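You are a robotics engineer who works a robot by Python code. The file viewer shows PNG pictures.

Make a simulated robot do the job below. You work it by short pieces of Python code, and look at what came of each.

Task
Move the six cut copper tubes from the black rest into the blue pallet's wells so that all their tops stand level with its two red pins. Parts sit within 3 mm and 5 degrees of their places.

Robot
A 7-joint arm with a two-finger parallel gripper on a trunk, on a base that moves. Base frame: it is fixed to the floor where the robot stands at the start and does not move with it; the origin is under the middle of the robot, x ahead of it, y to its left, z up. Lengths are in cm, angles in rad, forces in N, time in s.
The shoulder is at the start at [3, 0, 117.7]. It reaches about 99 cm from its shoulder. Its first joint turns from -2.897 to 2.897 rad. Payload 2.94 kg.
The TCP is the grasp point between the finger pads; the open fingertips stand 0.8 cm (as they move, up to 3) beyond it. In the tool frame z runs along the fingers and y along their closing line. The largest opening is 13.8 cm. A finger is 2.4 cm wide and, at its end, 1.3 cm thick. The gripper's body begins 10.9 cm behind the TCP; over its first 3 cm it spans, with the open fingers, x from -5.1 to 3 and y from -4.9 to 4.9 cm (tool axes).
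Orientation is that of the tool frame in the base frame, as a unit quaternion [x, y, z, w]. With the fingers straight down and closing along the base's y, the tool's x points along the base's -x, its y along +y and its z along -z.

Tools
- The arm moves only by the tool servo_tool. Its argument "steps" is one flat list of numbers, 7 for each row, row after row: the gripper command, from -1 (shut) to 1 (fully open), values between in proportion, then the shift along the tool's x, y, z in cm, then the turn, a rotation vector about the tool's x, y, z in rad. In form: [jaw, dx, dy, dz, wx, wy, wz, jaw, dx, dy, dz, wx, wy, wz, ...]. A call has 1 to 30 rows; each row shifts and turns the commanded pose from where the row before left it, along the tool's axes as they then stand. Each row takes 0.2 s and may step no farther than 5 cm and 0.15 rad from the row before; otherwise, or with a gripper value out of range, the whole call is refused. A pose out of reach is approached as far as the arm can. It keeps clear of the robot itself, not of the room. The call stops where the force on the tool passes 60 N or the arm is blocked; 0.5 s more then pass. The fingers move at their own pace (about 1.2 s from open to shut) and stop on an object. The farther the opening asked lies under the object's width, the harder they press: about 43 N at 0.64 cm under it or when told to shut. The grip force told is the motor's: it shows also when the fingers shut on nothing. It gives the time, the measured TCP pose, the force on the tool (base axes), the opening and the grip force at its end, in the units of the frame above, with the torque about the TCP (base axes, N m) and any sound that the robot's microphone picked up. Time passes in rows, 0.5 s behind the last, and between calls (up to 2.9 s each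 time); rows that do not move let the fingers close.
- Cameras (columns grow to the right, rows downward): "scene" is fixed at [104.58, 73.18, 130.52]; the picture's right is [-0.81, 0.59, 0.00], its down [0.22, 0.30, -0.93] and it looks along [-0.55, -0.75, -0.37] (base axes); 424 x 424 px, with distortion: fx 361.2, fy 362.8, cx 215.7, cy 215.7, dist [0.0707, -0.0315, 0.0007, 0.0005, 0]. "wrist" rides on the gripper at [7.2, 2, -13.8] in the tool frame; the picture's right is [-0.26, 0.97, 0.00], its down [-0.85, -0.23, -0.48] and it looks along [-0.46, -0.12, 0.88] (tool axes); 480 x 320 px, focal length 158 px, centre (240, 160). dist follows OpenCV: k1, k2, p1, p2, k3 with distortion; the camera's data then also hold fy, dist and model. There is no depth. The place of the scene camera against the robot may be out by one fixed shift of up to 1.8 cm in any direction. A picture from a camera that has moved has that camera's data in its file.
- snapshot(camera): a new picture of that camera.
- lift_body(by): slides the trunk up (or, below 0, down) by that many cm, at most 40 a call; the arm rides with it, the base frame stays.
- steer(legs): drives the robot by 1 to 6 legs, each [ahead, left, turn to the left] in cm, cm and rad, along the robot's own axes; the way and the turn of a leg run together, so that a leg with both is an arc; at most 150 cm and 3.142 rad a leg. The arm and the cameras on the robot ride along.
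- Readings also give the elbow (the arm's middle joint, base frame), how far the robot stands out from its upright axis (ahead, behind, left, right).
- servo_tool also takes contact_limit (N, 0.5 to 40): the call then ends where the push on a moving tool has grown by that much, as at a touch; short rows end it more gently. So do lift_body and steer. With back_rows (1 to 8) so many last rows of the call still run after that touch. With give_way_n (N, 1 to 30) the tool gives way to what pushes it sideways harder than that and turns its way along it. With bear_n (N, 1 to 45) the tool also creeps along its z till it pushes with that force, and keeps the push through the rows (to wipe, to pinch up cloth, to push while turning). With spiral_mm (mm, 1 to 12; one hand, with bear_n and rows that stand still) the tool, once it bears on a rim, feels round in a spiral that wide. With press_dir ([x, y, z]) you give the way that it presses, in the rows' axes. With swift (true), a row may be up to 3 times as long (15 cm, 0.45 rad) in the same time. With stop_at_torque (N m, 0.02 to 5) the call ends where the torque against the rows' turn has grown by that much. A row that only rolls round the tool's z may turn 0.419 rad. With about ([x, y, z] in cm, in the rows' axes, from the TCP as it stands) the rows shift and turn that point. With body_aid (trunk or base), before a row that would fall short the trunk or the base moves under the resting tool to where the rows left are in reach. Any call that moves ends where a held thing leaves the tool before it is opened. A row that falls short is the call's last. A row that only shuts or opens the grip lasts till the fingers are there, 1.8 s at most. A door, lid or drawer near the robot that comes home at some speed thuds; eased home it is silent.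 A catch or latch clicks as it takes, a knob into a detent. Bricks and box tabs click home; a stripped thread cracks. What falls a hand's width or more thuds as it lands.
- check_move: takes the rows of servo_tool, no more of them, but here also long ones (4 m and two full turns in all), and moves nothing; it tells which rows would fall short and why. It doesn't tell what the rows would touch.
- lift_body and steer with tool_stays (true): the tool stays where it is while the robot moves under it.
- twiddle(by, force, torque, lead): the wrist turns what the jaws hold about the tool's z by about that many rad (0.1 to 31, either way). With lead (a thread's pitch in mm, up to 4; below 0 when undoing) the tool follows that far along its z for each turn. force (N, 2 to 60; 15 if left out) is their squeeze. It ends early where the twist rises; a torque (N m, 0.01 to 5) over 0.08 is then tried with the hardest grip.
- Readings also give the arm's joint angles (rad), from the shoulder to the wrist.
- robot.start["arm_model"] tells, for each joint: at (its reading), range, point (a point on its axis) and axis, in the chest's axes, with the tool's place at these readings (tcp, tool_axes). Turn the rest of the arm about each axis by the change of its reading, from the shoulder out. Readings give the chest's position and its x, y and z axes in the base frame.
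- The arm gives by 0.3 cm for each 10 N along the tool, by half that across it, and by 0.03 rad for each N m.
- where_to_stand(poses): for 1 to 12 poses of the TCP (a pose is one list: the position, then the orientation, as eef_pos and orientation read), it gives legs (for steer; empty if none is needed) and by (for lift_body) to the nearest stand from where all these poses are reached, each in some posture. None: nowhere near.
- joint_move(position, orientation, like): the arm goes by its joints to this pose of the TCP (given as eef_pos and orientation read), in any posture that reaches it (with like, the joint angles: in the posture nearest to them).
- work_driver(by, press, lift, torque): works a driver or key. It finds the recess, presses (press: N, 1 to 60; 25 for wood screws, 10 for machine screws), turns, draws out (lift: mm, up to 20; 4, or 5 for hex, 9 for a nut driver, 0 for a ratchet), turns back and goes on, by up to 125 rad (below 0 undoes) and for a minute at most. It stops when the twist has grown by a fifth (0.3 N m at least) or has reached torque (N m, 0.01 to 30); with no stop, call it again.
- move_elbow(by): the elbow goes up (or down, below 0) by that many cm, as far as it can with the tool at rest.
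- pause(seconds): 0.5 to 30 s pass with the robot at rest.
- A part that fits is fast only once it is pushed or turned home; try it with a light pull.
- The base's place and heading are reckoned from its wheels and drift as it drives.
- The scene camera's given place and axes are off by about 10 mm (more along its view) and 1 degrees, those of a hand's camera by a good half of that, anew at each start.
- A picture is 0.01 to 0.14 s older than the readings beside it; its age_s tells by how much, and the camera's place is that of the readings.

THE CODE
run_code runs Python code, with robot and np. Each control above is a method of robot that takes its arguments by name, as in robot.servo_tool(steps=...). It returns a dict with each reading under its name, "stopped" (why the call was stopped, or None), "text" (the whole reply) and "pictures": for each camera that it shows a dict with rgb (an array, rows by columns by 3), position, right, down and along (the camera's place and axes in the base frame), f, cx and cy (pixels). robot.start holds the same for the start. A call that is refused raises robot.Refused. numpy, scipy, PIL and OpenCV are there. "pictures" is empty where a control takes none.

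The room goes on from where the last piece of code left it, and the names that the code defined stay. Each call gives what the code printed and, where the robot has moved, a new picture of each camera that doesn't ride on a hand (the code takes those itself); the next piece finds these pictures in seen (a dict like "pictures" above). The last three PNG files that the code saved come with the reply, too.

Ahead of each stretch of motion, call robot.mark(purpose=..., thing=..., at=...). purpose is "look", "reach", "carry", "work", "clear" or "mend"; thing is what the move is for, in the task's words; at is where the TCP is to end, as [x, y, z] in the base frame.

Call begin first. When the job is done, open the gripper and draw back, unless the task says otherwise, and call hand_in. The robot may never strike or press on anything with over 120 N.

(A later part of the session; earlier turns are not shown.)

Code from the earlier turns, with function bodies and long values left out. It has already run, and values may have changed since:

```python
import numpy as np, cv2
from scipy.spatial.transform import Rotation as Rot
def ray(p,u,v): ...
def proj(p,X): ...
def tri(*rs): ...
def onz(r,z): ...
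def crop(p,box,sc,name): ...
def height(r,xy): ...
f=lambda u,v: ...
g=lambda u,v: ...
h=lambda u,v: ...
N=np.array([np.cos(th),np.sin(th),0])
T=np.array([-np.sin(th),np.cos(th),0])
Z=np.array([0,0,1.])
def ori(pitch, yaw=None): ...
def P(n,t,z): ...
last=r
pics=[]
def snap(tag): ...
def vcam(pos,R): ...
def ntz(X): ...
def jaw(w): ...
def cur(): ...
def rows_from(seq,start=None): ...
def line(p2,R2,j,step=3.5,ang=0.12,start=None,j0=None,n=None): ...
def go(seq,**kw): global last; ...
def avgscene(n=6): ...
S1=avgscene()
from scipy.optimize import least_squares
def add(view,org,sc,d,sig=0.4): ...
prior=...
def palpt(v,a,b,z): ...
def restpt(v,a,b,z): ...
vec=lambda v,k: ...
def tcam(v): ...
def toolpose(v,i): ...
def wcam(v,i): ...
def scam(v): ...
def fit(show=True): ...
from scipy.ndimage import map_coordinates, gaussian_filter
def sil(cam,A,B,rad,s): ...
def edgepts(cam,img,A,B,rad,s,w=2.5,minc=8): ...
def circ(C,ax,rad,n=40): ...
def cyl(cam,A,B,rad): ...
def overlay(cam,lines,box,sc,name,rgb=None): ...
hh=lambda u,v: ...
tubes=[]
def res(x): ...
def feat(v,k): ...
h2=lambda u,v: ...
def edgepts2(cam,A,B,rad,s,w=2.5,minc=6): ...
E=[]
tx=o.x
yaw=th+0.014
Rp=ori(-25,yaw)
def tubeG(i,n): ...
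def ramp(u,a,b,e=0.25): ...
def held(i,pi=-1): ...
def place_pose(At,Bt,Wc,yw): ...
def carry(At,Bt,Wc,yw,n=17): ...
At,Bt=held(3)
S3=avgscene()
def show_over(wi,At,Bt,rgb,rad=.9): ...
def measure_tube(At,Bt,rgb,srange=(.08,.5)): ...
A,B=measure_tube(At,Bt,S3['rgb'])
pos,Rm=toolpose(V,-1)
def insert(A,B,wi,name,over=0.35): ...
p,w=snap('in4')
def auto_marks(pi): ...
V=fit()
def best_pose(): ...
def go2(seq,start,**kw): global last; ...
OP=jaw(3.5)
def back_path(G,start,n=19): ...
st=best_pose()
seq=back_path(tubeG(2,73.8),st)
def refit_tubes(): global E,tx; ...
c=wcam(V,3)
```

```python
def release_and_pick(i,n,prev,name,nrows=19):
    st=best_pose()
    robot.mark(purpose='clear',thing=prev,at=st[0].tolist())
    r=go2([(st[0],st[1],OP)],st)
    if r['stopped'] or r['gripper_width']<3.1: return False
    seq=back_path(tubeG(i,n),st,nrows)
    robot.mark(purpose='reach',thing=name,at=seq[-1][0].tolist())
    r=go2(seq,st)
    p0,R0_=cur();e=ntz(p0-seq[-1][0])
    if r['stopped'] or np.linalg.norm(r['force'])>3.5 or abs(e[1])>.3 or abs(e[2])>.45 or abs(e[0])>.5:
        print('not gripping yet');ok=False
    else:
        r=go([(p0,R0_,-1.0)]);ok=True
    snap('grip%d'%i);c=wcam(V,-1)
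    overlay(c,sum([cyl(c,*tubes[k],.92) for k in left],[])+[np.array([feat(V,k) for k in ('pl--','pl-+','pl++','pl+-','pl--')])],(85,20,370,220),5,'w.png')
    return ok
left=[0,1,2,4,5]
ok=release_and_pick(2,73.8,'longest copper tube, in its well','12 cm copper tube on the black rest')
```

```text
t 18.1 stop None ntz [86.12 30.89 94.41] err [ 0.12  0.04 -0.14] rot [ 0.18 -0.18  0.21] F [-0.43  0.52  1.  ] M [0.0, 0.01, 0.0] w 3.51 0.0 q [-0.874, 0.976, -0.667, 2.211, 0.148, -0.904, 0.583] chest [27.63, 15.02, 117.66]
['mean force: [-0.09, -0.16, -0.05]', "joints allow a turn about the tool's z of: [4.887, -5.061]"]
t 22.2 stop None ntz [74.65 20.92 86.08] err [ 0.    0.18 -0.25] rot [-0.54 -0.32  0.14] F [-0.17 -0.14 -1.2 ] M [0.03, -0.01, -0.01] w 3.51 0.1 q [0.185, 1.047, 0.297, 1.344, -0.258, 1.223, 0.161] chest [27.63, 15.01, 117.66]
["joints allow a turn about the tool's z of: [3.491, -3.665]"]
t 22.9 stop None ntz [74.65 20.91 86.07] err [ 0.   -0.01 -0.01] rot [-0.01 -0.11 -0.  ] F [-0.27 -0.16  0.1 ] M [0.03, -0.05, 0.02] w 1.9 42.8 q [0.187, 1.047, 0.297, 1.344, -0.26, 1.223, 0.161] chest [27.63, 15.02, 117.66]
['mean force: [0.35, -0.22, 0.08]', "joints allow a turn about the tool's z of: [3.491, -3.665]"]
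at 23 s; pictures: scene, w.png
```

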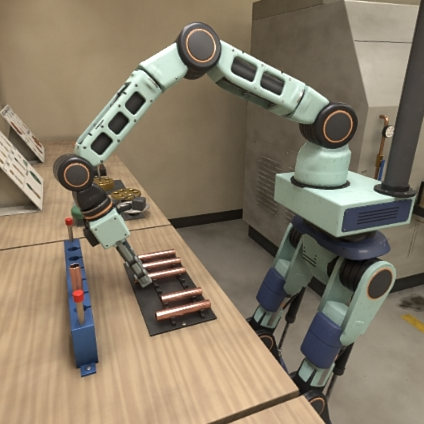

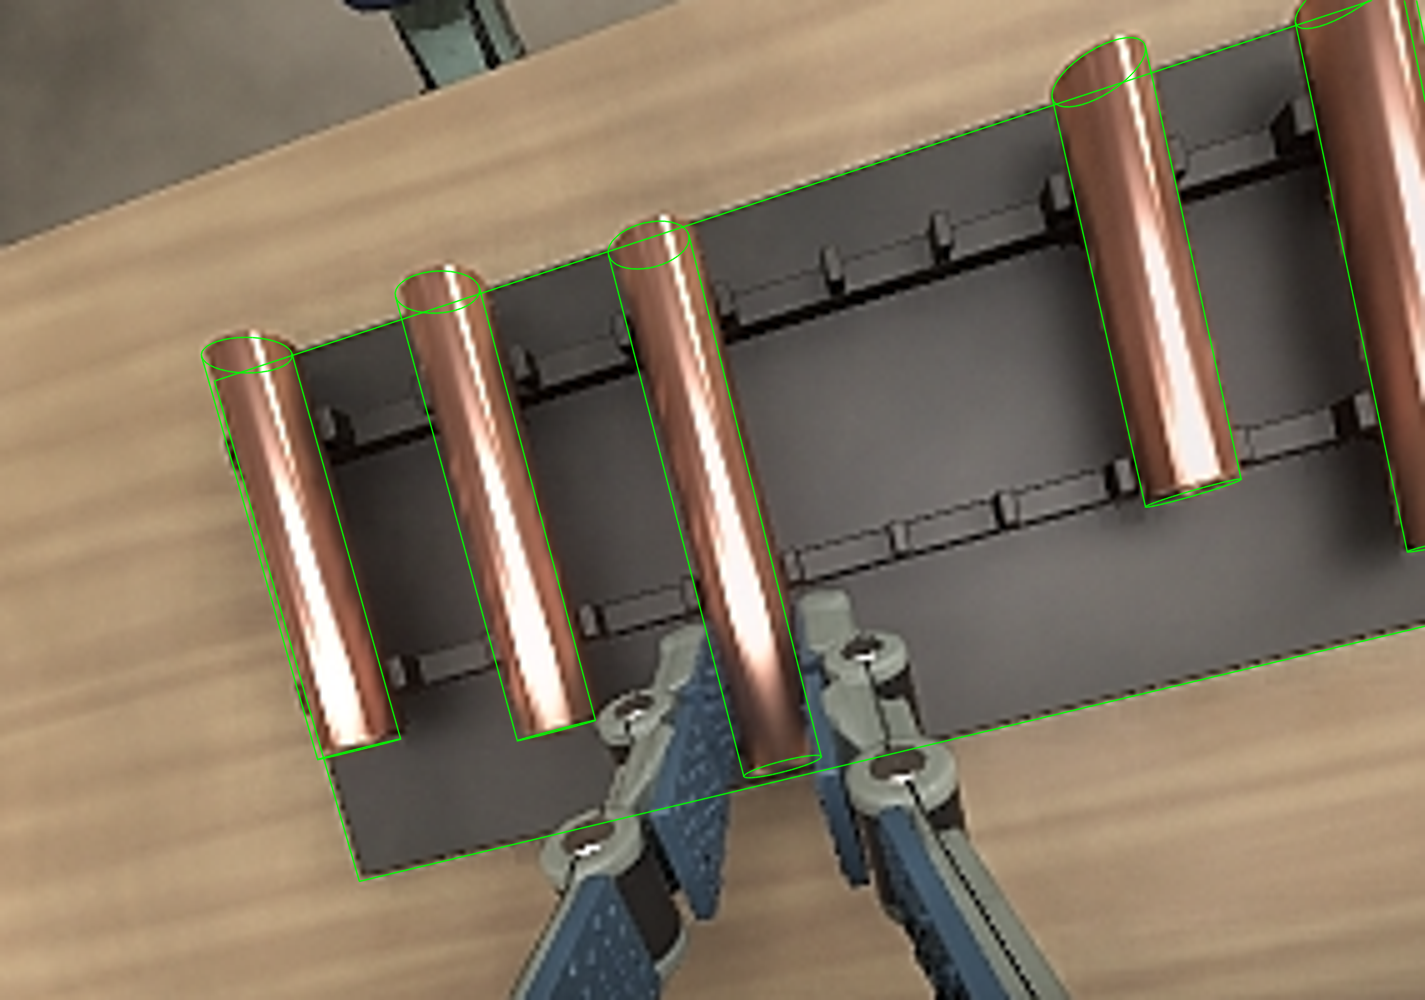

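```python
def carry_to(i,wi,name,n=17):
    global At,Bt,A,B,V,SS
    At,Bt=held(i)
    seq=carry(At,Bt,feat(V,'w%d'%wi)+1.2*Z,yaw,n)
    ck=robot.check_move(steps=rows_from(seq))['text']
    if 'every row is in reach' not in ck: print(ck);return
    robot.mark(purpose='carry',thing=name,at=seq[-1][0].tolist())
    r=go(seq)
    p,w=snap('over%d'%wi);SS=avgscene()
    print(auto_marks(-1));V=fit(False)
    gl=np.linalg.norm(At-[0,0,2]);L=np.linalg.norm(At-Bt)
    A,B=measure_tube(At,Bt,SS['rgb'],(.8/L,max(2,gl-3.5)/L))
    print(ntz(A),ntz(B),ntz(feat(V,'w%d'%wi)),'len',L,'need',V['pintop']-V['m%d'%wi]-.15)
    pos,Rm=toolpose(V,-1)
    show_over(wi,Rm.T@(A-pos),Rm.T@(B-pos),SS['rgb'],.92)
carry_to(2,0,'12 cm copper tube, to its well in the blue pallet')
```

```text
t 26.6 stop None ntz [ 86.62  10.82 101.94] err [ 0.01 -0.09  0.04] rot [ 0.19  0.51 -0.36] F [ 0.16 -0.68 -0.7 ] M [-0.01, 0.01, -0.01] w 1.9 42.7 q [0.635, 0.628, 0.396, 2.238, -0.26, -0.766, -0.166] chest [27.63, 15.02, 117.66]
["joints allow a turn about the tool's z of: [5.236, -4.887]"]
[]
tube fit [0.16 0.02 0.07 0.03 0.92 0.78] 40 7 0.84
[88.47 10.7  91.37] [ 88.5   10.81 103.4 ] [88.26 10.93 90.07] len 12.030655770181951 need 12.143597780861503
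origins (146, 24) (26, 153)
at 27 s; pictures: scene, w2.png, s.png
```

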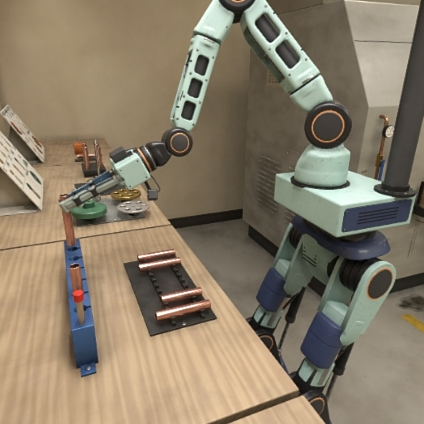

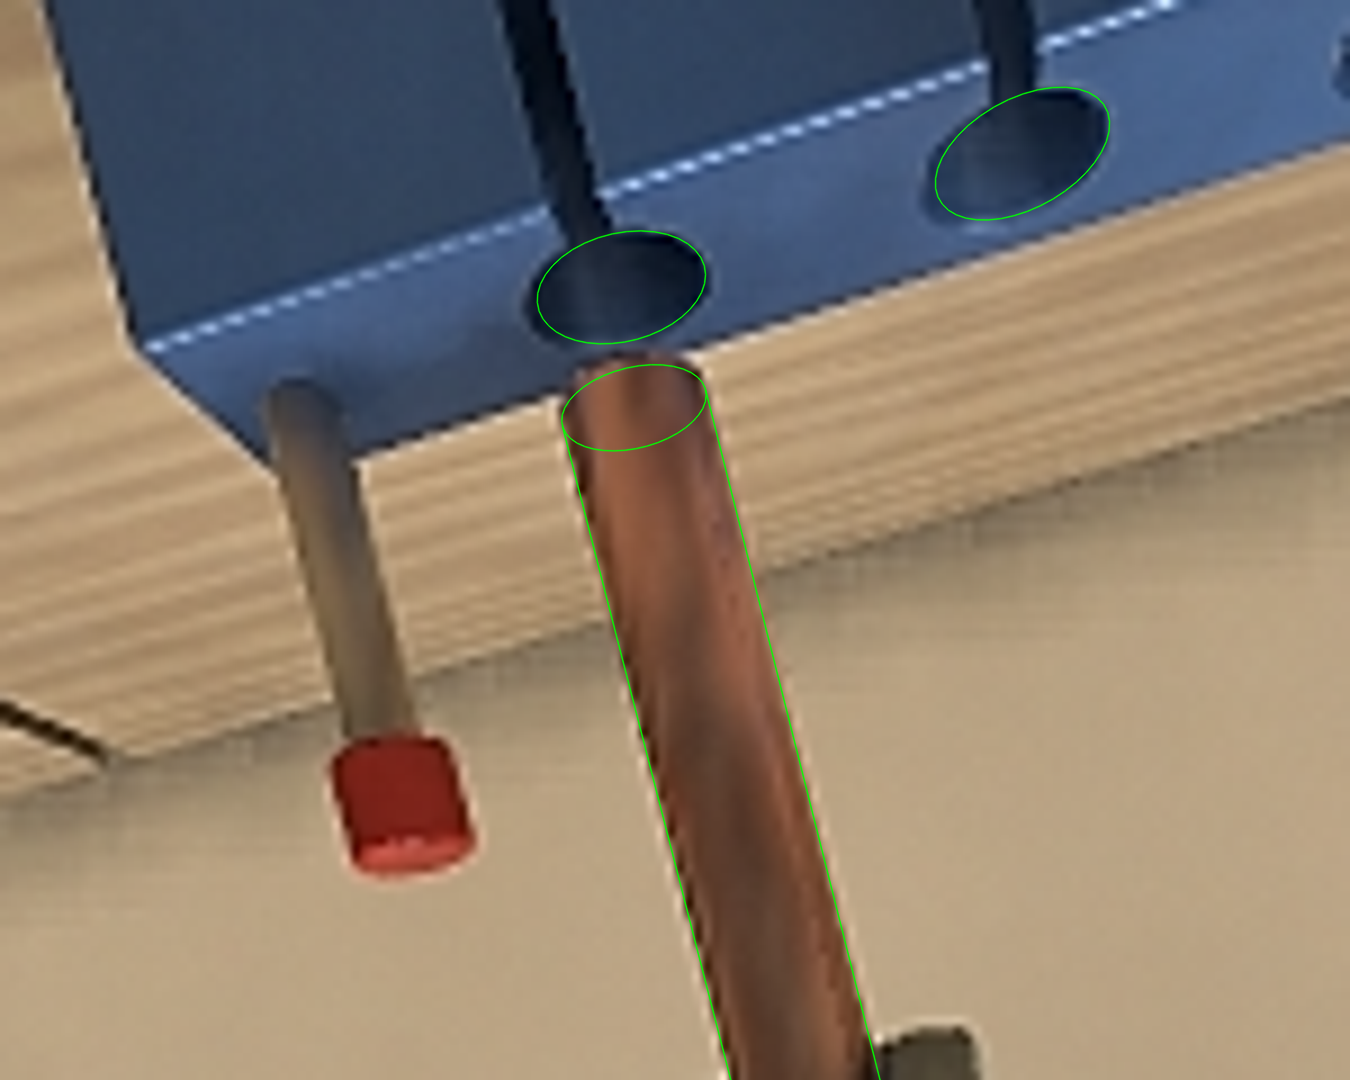

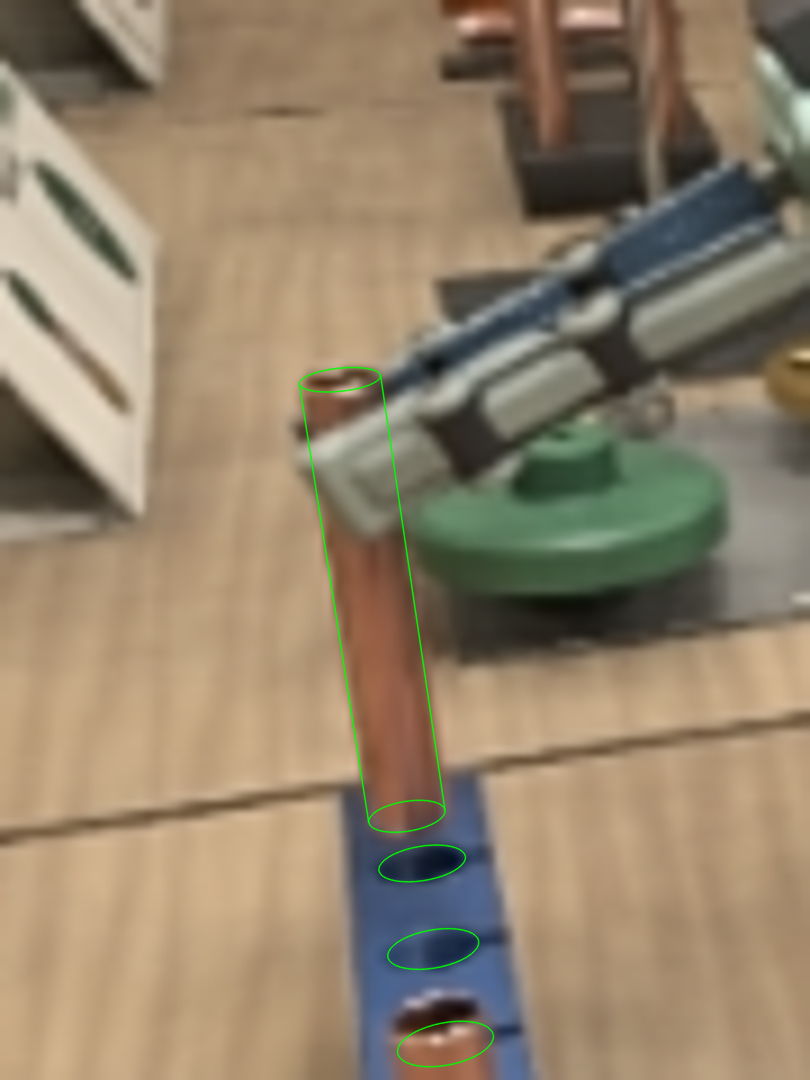

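```python
add(len(pics)-1,(146,24),9,{'w0':(618,289),'w1':(1017,158),'pt--':(133,350),'pin-':(413,856)},0.25)
V=fit(False)
def measure_tube(At,Bt,rgb,srange=(.08,.5)):
    c=wcam(V,-1);cs=scam(V);cs['rgb']=rgb;pos,Rm=toolpose(V,-1);A=pos+Rm@At;B=pos+Rm@Bt
    L=np.linalg.norm(B-A);gl=np.linalg.norm(At-[0,0,2])
    ew=edgepts(c,-c['rgb'][...,1].astype(float),A,B,.92,np.linspace(.8/L,(gl-2)/L,20),w=3)
    im=rgb.astype(float)
    es=edgepts(cs,im[...,0]-im[...,1],A,B,.92,np.linspace(*srange,12),w=3,minc=4)
    rs=[ray(c,*q) for q in ew]+[ray(cs,*q) for q in es]
    def res(x):
        a=A+x[0]*N+x[1]*T;b=B+x[2]*N+x[3]*T;out=[]
        for k,(o,d) in enumerate(rs):
            m=np.cross(b-a,d);m/=np.linalg.norm(m);out.append((abs((o-a)@m)-(x[4] if k<len(ew) else x[5]))/(.08 if k<len(ew) else .15))
        return np.r_[out,x[0]/.2,x[1]/.2,x[2]/.1,x[3]/.1,(x[0]-x[2])/.1,(x[4:]-.92)/.1]
    o=least_squares(res,[0,0,0,0,.92,.92],loss='soft_l1');x=o.x
    print('tube fit',x,len(ew),len(es),np.std(o.fun).round(2))
    return A+x[0]*N+x[1]*T,B+x[2]*N+x[3]*T
def remeasure(wi):
    global A,B
    gl=np.linalg.norm(At-[0,0,2]);L=np.linalg.norm(At-Bt)
    A,B=measure_tube(At,Bt,SS['rgb'],(.8/L,max(2,gl-3.5)/L))
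    print(ntz(A),ntz(B),ntz(feat(V,'w%d'%wi)))
    pos,Rm=toolpose(V,-1)
    show_over(wi,Rm.T@(A-pos),Rm.T@(B-pos),SS['rgb'],.92)
remeasure(0)
```

```text
tube fit [0.04 0.04 0.04 0.04 0.92 0.85] 40 24 0.4
[88.38 10.74 91.38] [ 88.5   10.85 103.41] [88.26 10.89 90.05]
origins (146, 24) (26, 153)
at 27 s; pictures: w2.png, s.png
```

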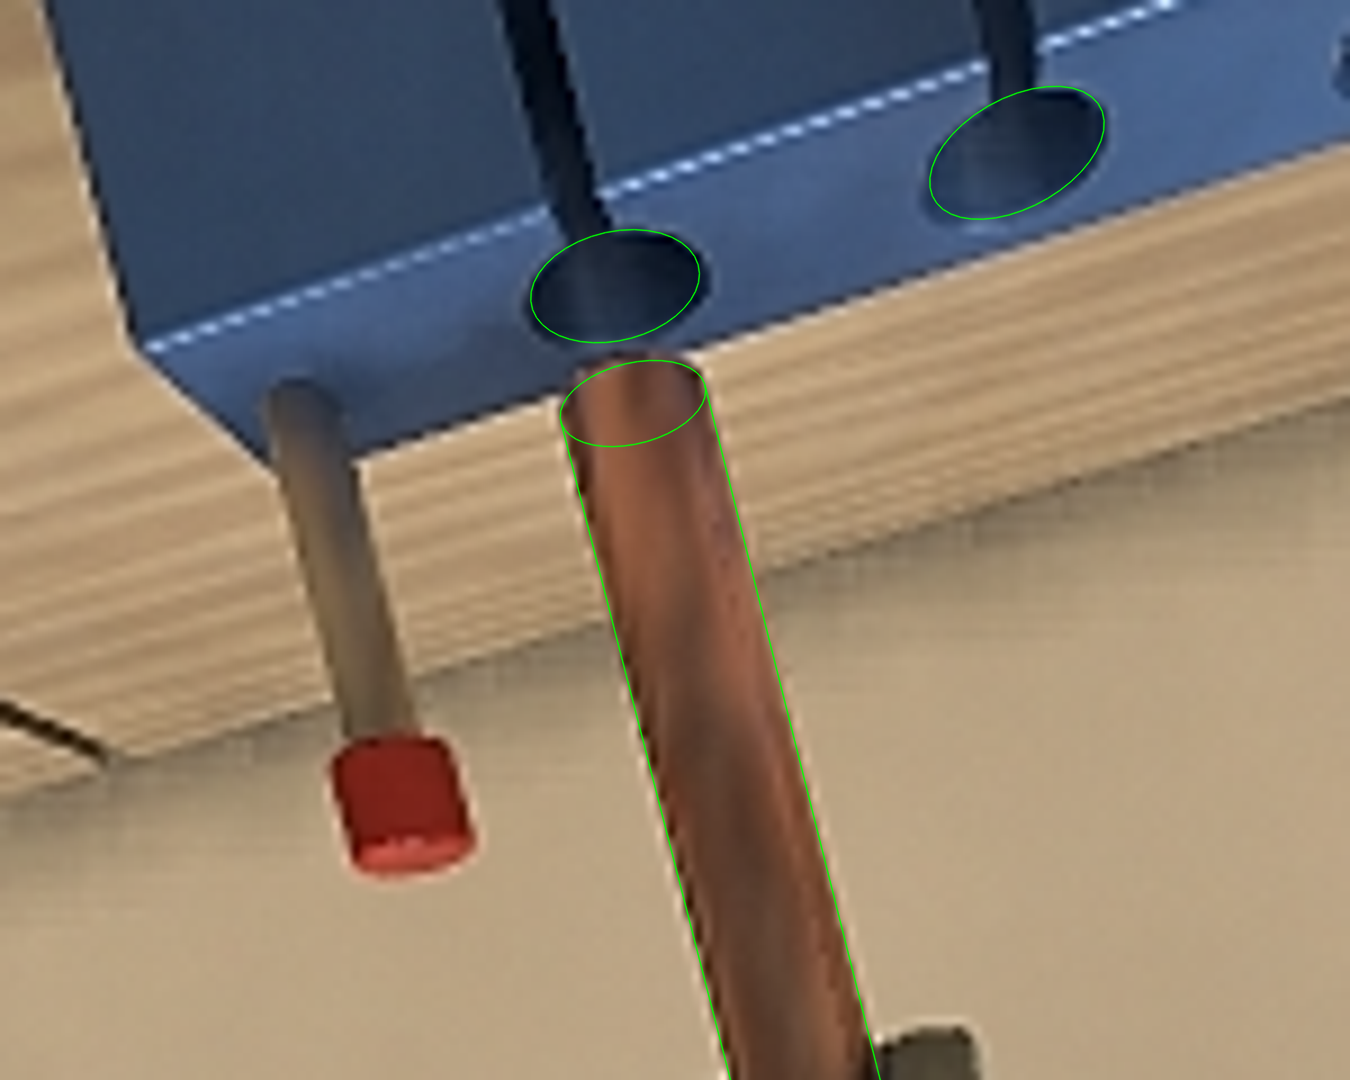

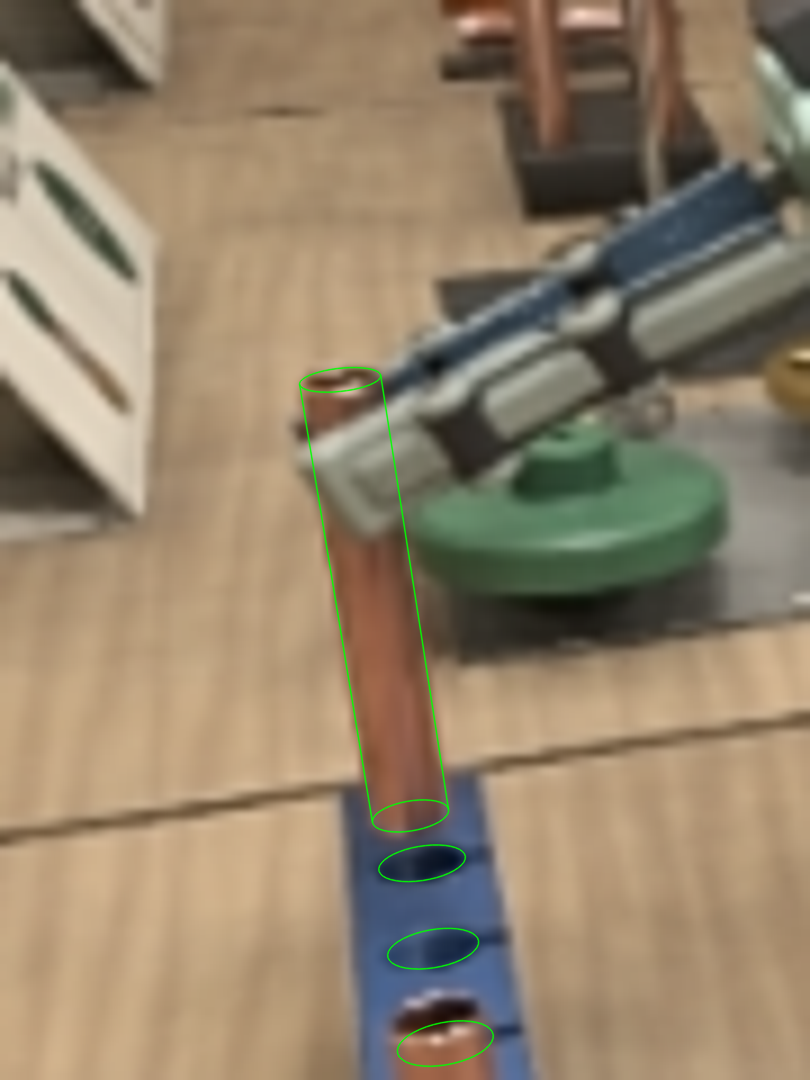

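```python
def seat(wi,name):
    global V
    r=insert(A,B,wi,name,over=0.45)
    p,w=snap('in%d'%wi);print(auto_marks(-1));V=fit(False)
    c=wcam(V,-1);pos,Rm=toolpose(V,-1);print('top',ntz(pos+Rm@Bt),V['pintop'])
    overlay(c,[np.array([feat(V,'pin-'),feat(V,'pin+')])],(0,0,480,320),3,'w.png')
seat(0,'12 cm copper tube, into its well in the blue pallet')
```

```text
shift [-0.22  0.05  0.  ] tilt [ 0.36 -0.66  0.  ] D 7.396071260723289
t 28.1 stop stopped in row 2: the force on the tool changed by as much as was asked; the commanded pose now lies on the row's line, as far along as the tool got ntz [ 86.38  10.94 100.56] err [-0.01  0.07  6.37] rot [-0.2  -0.28  0.14] F [-0.59  0.79 -0.1 ] M [0.0, 0.01, -0.01] w 1.9 43.0 q [0.637, 0.675, 0.387, 2.241, -0.274, -0.822, -0.169] chest [27.65, 15.0, 117.66]
["joints allow a turn about the tool's z of: [5.236, -4.887]", "stopped in row 2: the force on the tool changed by as much as was asked; the commanded pose now lies on the row's line, as far along as the tool got"]
went down 1.3799999999999955
[]
top [ 87.97  10.92 102.14] 96.01134073067637
at 28 s; pictures: scene, w.png
```

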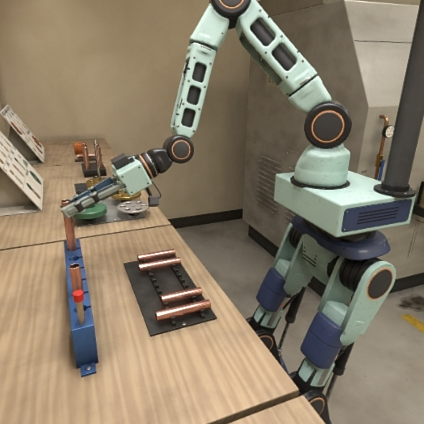

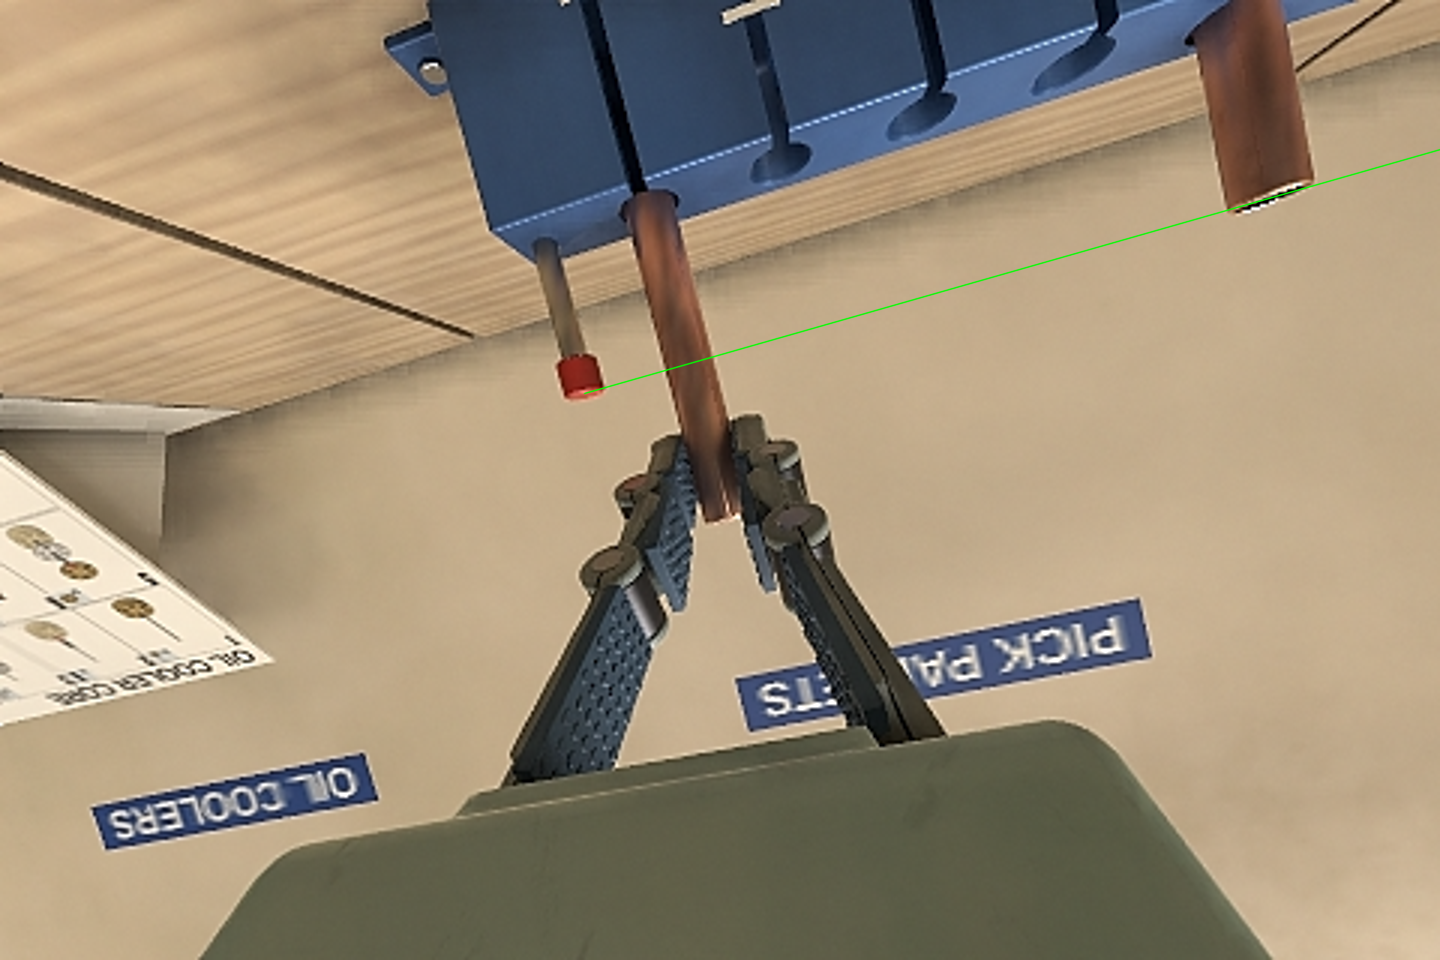

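```python
SS=avgscene()
crop(pics[-1],(155,20,295,140),9,'w.png')
remeasure(0)
crop(SS,(55,215,95,265),22,'s.png')
```

```text
tube fit [0.26 0.02 0.2  0.01 0.93 0.93] 40 21 0.42
[88.29 10.97 90.11] [ 88.17  10.93 102.14] [88.26 10.89 90.05]
origins (146, 25) (27, 158)
at 28 s; pictures: w.png, w2.png, s.png
```

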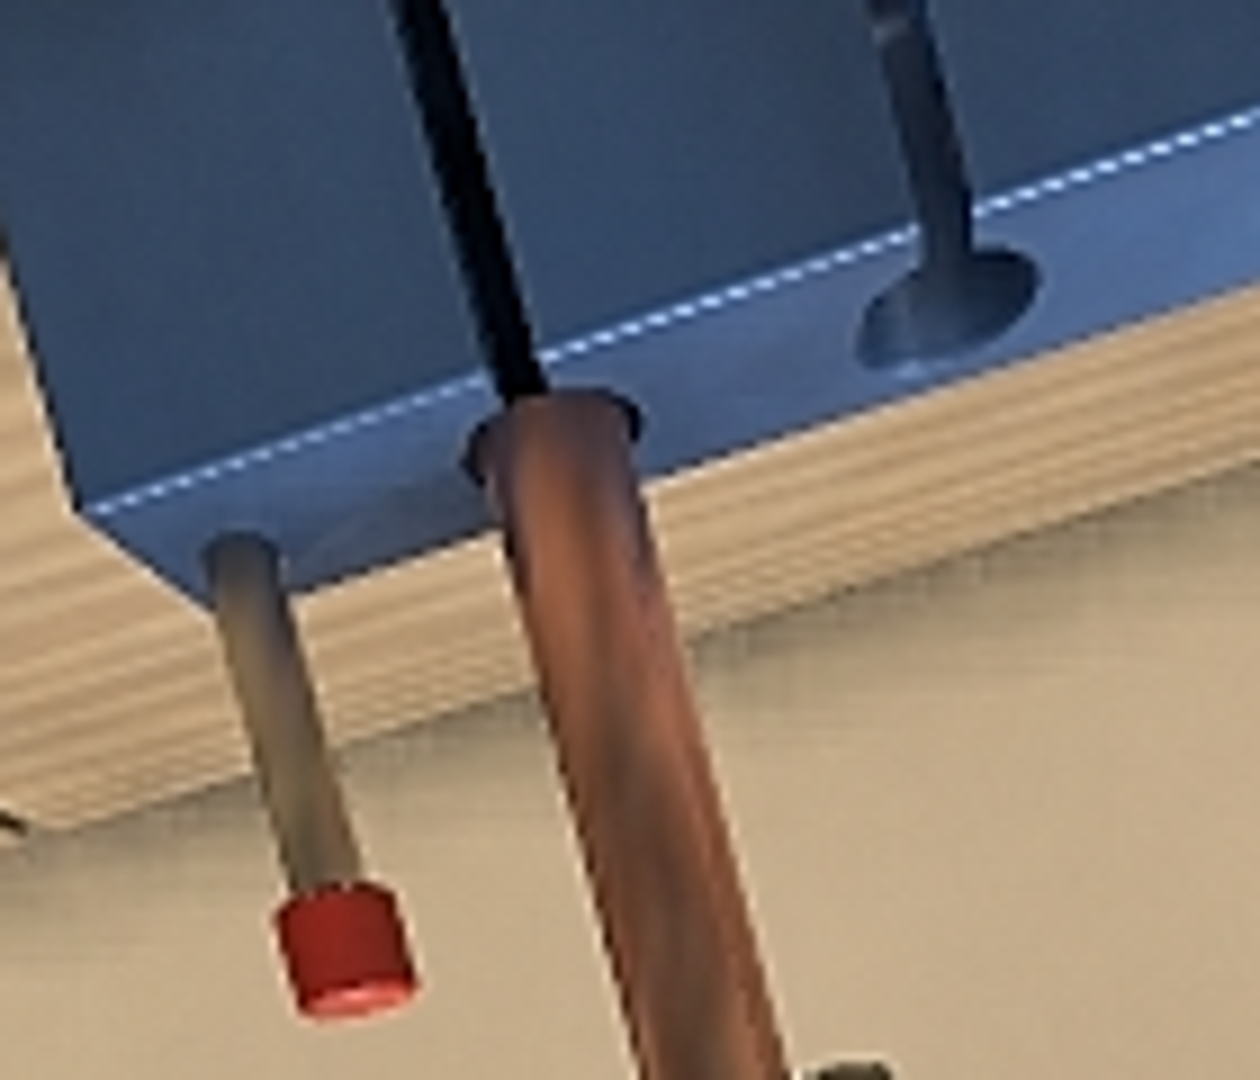

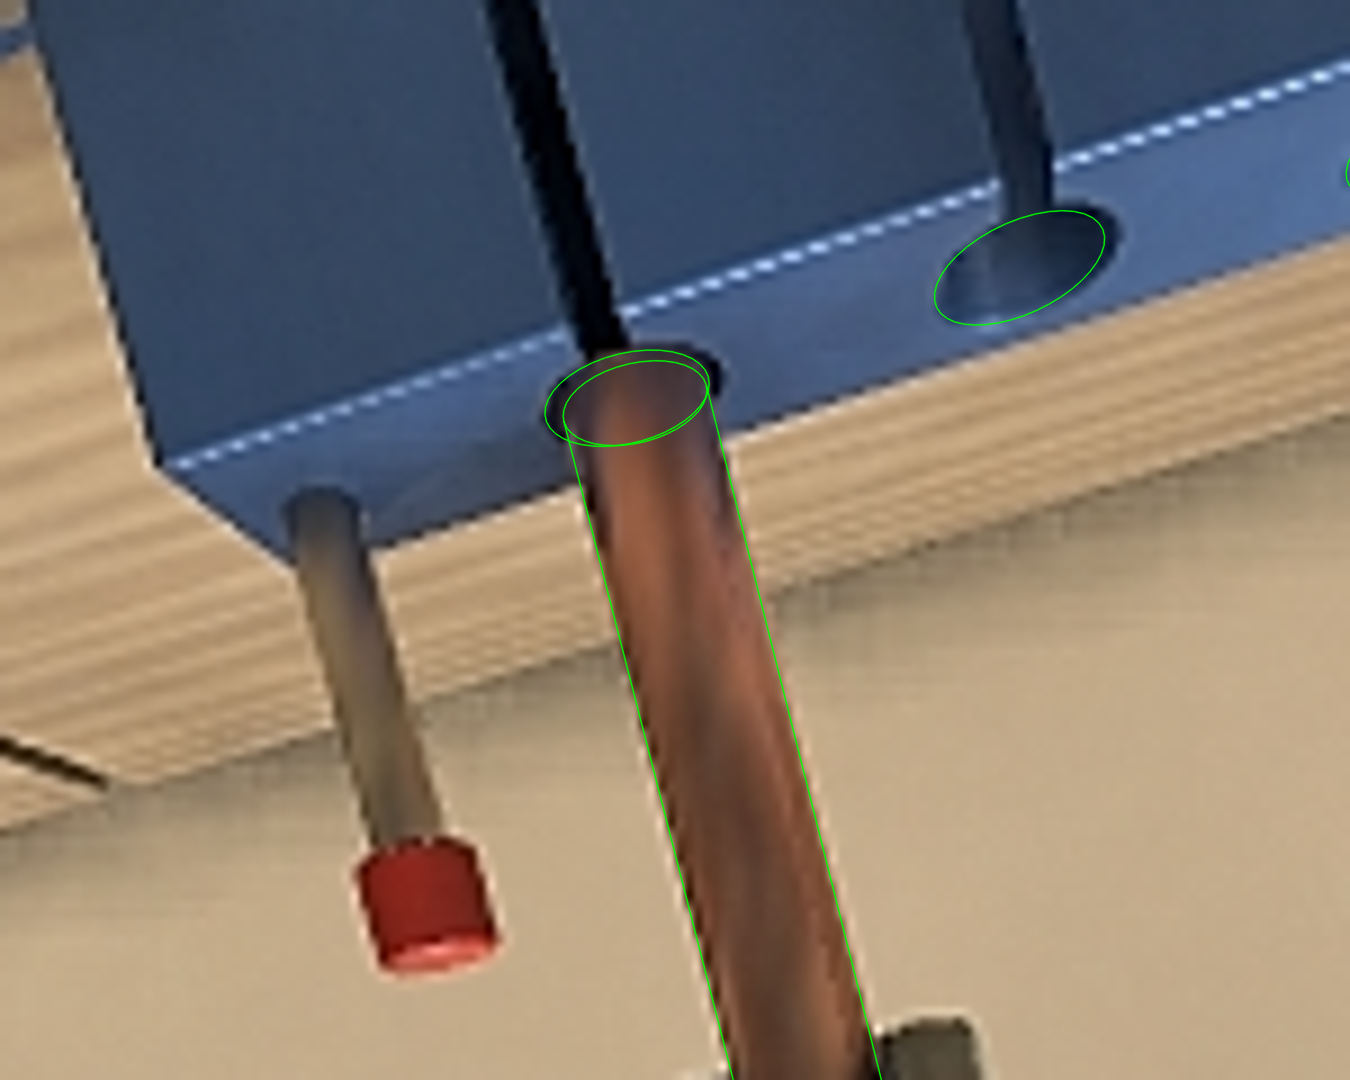

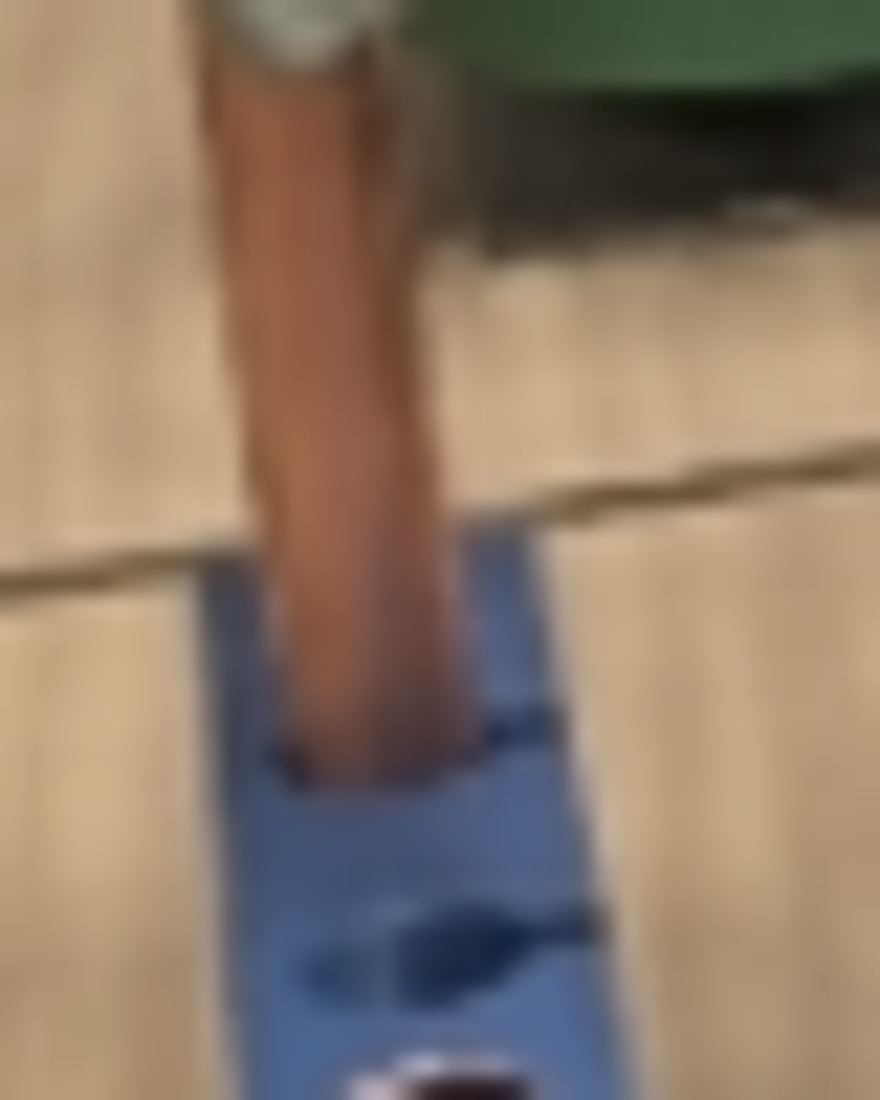

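```python
add(len(pics)-1,(146,25),9,{'w0':(633,394),'w1':(1029,264),'pt--':(155,468),'pin-':(437,956)},0.25)
add(len(pics)-1,(0,0),3,{'w2':(922,116),'w3':(1074,64),'m1':(751,10),'tab-':(432,71)},0.4)
V=fit(False)
remeasure(0)
cs=scam(V)
def prof(rgb,X,ch,half=3.0):
    o=np.arange(-half,half+.001,.02);q=proj(cs,X+np.outer(o,N));im=rgb.astype(float)@np.array(ch,float)
    return o,map_coordinates(im,[q[:,1]-.5,q[:,0]-.5],order=3)
import matplotlib
```

```text
tube fit [0.11 0.04 0.08 0.02 0.92 0.91] 40 23 0.46
[88.25 10.96 90.09] [ 88.16  10.91 102.12] [88.2  10.94 90.06]
origins (146, 24) (27, 158)
Traceback (most recent call last):
  File "code24", line 10, in <module>
    import matplotlib
ModuleNotFoundError: No module named 'matplotlib'
at 28 s; pictures: w2.png, s.png
```

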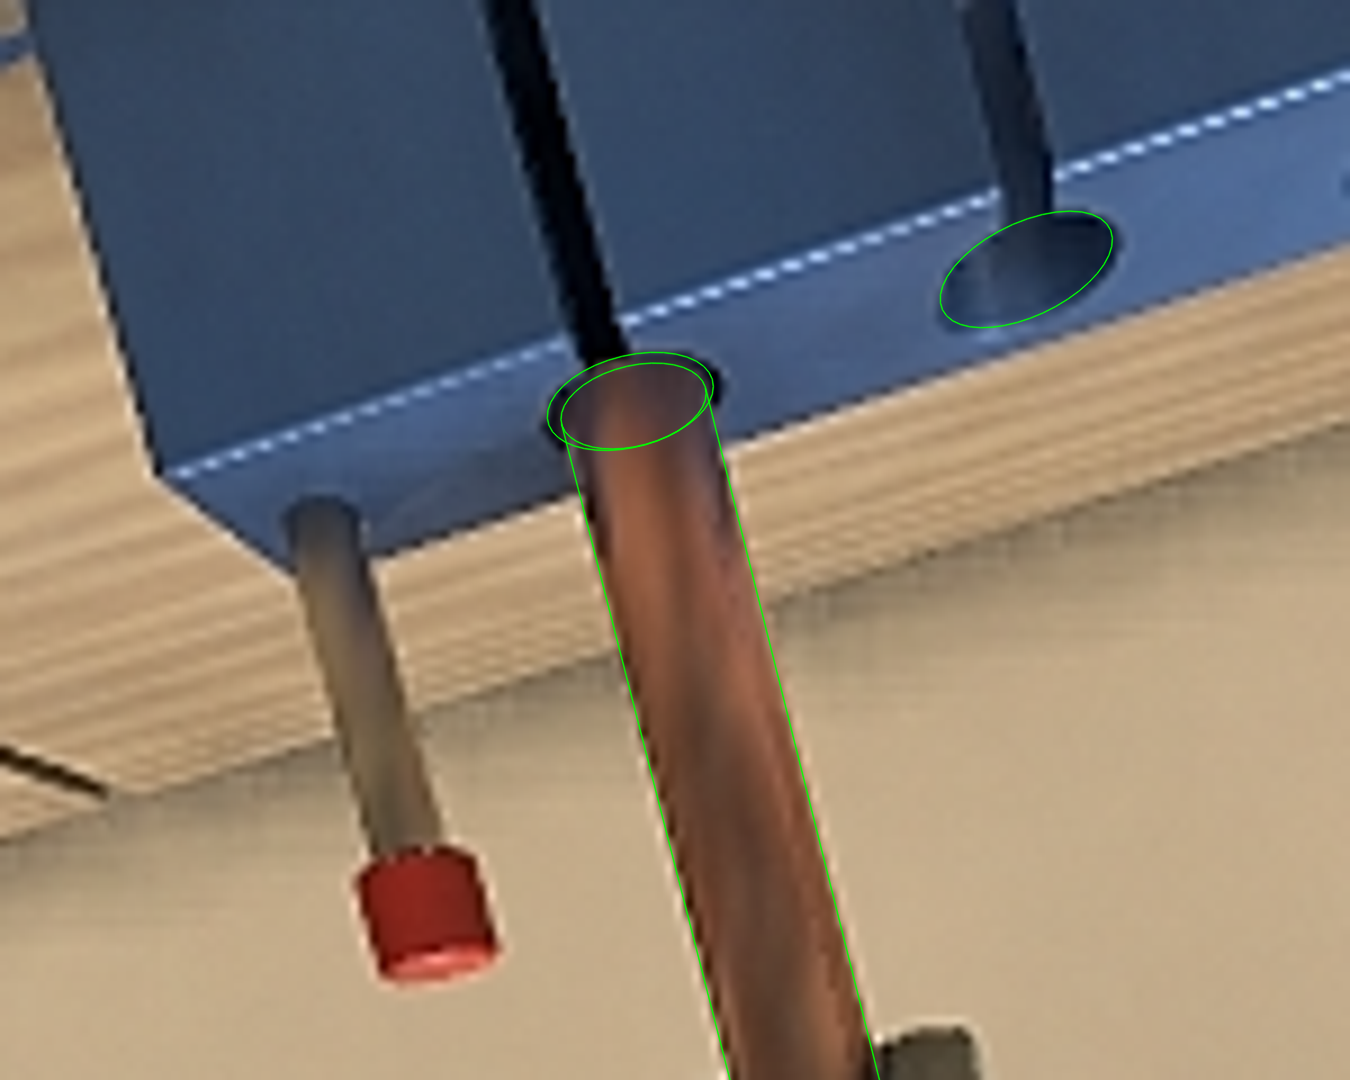

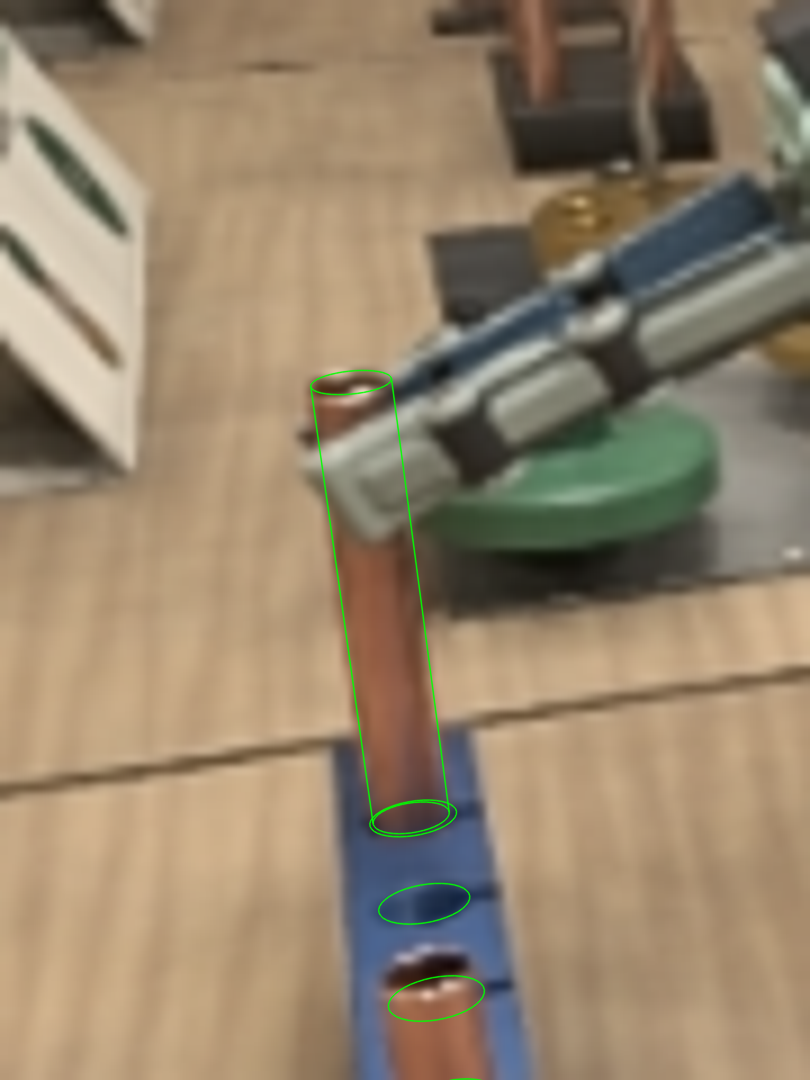

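```python
cs=scam(V)
def prof(rgb,X,ch,half=3.0):
    o=np.arange(-half,half+.001,.02);q=proj(cs,X+np.outer(o,N));im=rgb.astype(float)@np.array(ch,float)
    return o,map_coordinates(im,[q[:,1]-.5,q[:,0]-.5],order=3)
def two_edges(rgb,Xs,ch,r0,w=.4):
    pr=np.mean([prof(rgb,X,ch)[1] for X in Xs],0);o=prof(rgb,Xs[0],ch)[0];g_=np.abs(np.gradient(pr));out=[]
    for s in (-1,1):
        m=np.abs(o-s*r0)<w;out.append(o[m][np.argmax(g_[m])])
    return np.round(out,2),round(np.mean(out),3)
W=feat(V,'w0')
print('pallet',two_edges(SS['rgb'],[palpt(V,0,b,V['ptop']) for b in np.linspace(-16,-9,30)],[1,0,-1],1.71),two_edges(SS['rgb'],[palpt(V,0,b,V['ptop']) for b in np.linspace(-16,-9,30)],[.3,.6,.1],1.71))
for b0 in (-5,5,12):
    print('pallet',b0,two_edges(S1['rgb'],[palpt(V,0,b,V['ptop']) for b in np.linspace(b0-3,b0+3,30)],[1,0,-1],1.71))
for z0,z1 in ((.2,1.5),(2.5,4),(4,6),(6,7)):
    Xs=[W+z*Z for z in np.linspace(z0,z1,15)]
    print(z0,z1,two_edges(SS['rgb'],Xs,[1,-1,0],.95),two_edges(SS['rgb'],Xs,[.3,.6,.1],.95))
print('hole0',two_edges(S1['rgb'],[W+b*T for b in (-.2,0,.2)],[.3,.6,.1],1.1))
crop(pics[-1],(200,52,235,82),30,'w.png')
crop(pics[-2],(195,42,275,72),18,'w2.png')
```

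```text
pallet (array([-1.72,  1.8 ]), np.float64(0.04)) (array([-1.74,  1.8 ]), np.float64(0.03))
pallet -5 (array([-1.72,  1.8 ]), np.float64(0.04))
pallet 5 (array([-1.76,  1.82]), np.float64(0.03))
pallet 12 (array([-1.76,  1.8 ]), np.float64(0.02))
0.2 1.5 (array([-0.9,  1. ]), np.float64(0.05)) (array([-0.62,  1.04]), np.float64(0.21))
2.5 4 (array([-0.96,  0.94]), np.float64(-0.01)) (array([-0.82,  1.04]), np.float64(0.11))
4 6 (array([-0.56,  0.92]), np.float64(0.18)) (array([-0.88,  1.04]), np.float64(0.08))
6 7 (array([-0.88,  0.86]), np.float64(-0.01)) (array([-1.04,  1.  ]), np.float64(-0.02))
hole0 (array([-0.96,  1.1 ]), np.float64(0.07))
at 28 s; pictures: w.png, w2.png
```

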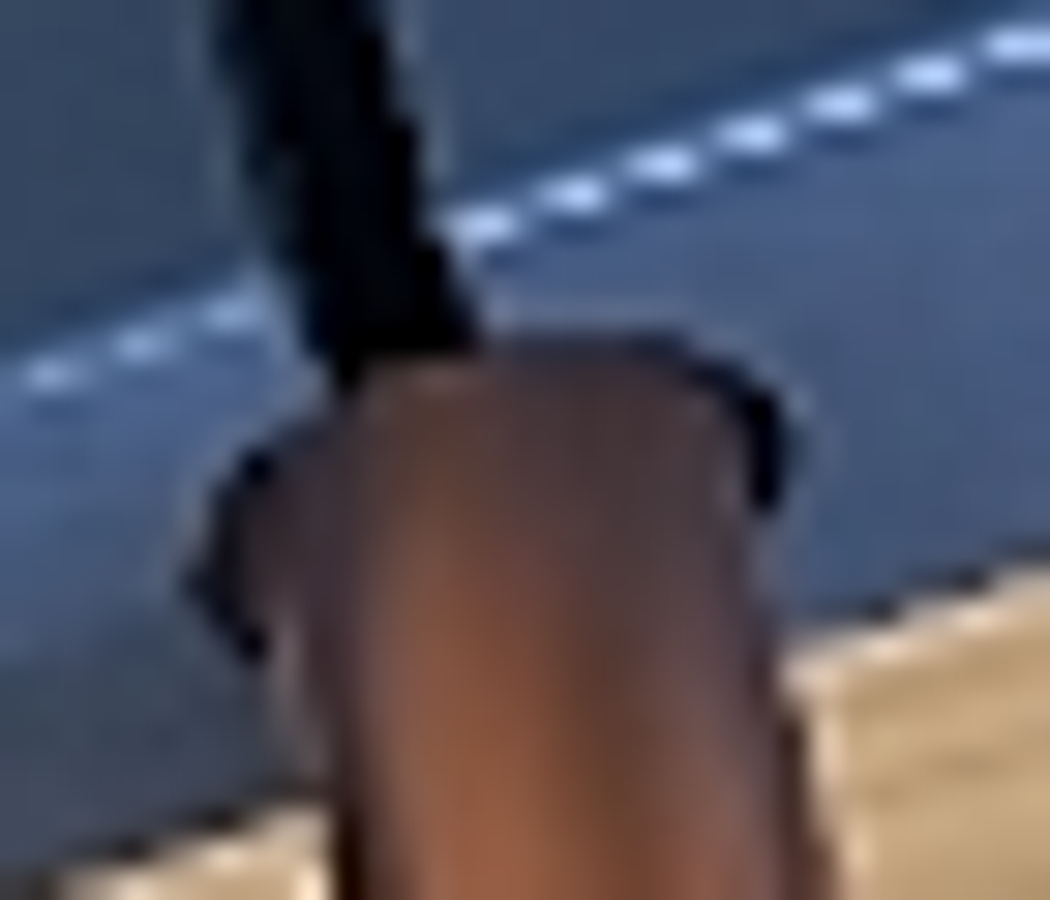

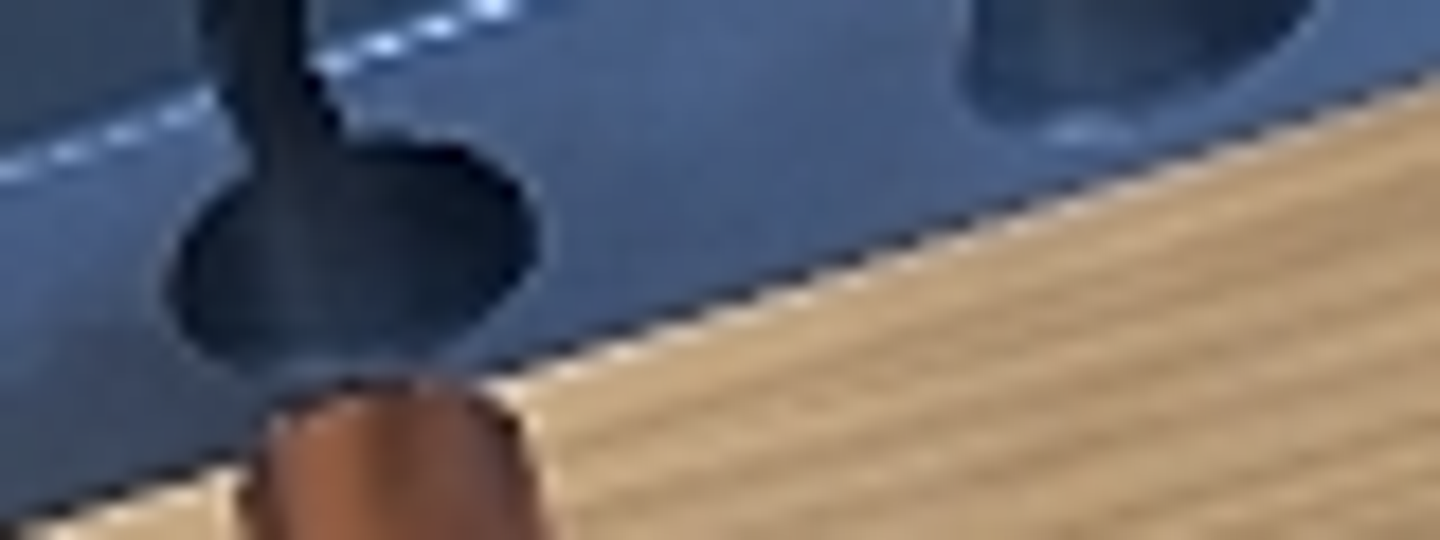

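```python
p0,R0_=cur();D=B[2]-V['pintop']
zs=[.15,.3,.5,.8]+list(np.linspace(.8,D-.45,4)[1:])+list(np.arange(D-.3,D+.46,.13))
robot.mark(purpose='carry',thing='12 cm copper tube, into its well in the blue pallet',at=(p0-D*Z).tolist())
r=go([(p0-z*Z,R0_,-1.) for z in zs],contact_limit=5.0)
print(D,p0[2]-cur()[0][2])
def after_seat(wi):
    global V
    p,w=snap('in%d'%wi);print(auto_marks(-1));V=fit(False)
    c=wcam(V,-1);pos,Rm=toolpose(V,-1);print('top',ntz(pos+Rm@Bt),'bottom',ntz(pos+Rm@At),ntz(feat(V,'w%d'%wi)),V['pintop'])
    overlay(c,[np.array([feat(V,'pin-'),feat(V,'pin+')])],(0,0,480,320),3,'w.png')
after_seat(0)
```

```text
t 32.5 stop stopped in row 13: the force on the tool changed by as much as was asked; the commanded pose now lies on the row's line, as far along as the tool got ntz [86.36 11.08 94.61] err [-0.02  0.14  0.51] rot [ 0.29 -0.03 -0.19] F [ 0.08 -1.21  0.4 ] M [-0.07, -0.03, -0.03] w 1.9 42.6 q [0.597, 0.852, 0.339, 2.196, -0.278, -0.948, -0.23] chest [27.63, 15.01, 117.66]
["joints allow a turn about the tool's z of: [5.236, -4.887]", "stopped in row 13: the force on the tool changed by as much as was asked; the commanded pose now lies on the row's line, as far along as the tool got"]
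6.113420644249487 5.950000000000003
['m0', 'm1', 'm2', 'm3']
top [88.05 11.02 96.15] bottom [88.13 10.99 84.12] [88.19 10.98 90.05] 95.99057699317929
at 32 s; pictures: scene, w.png
```

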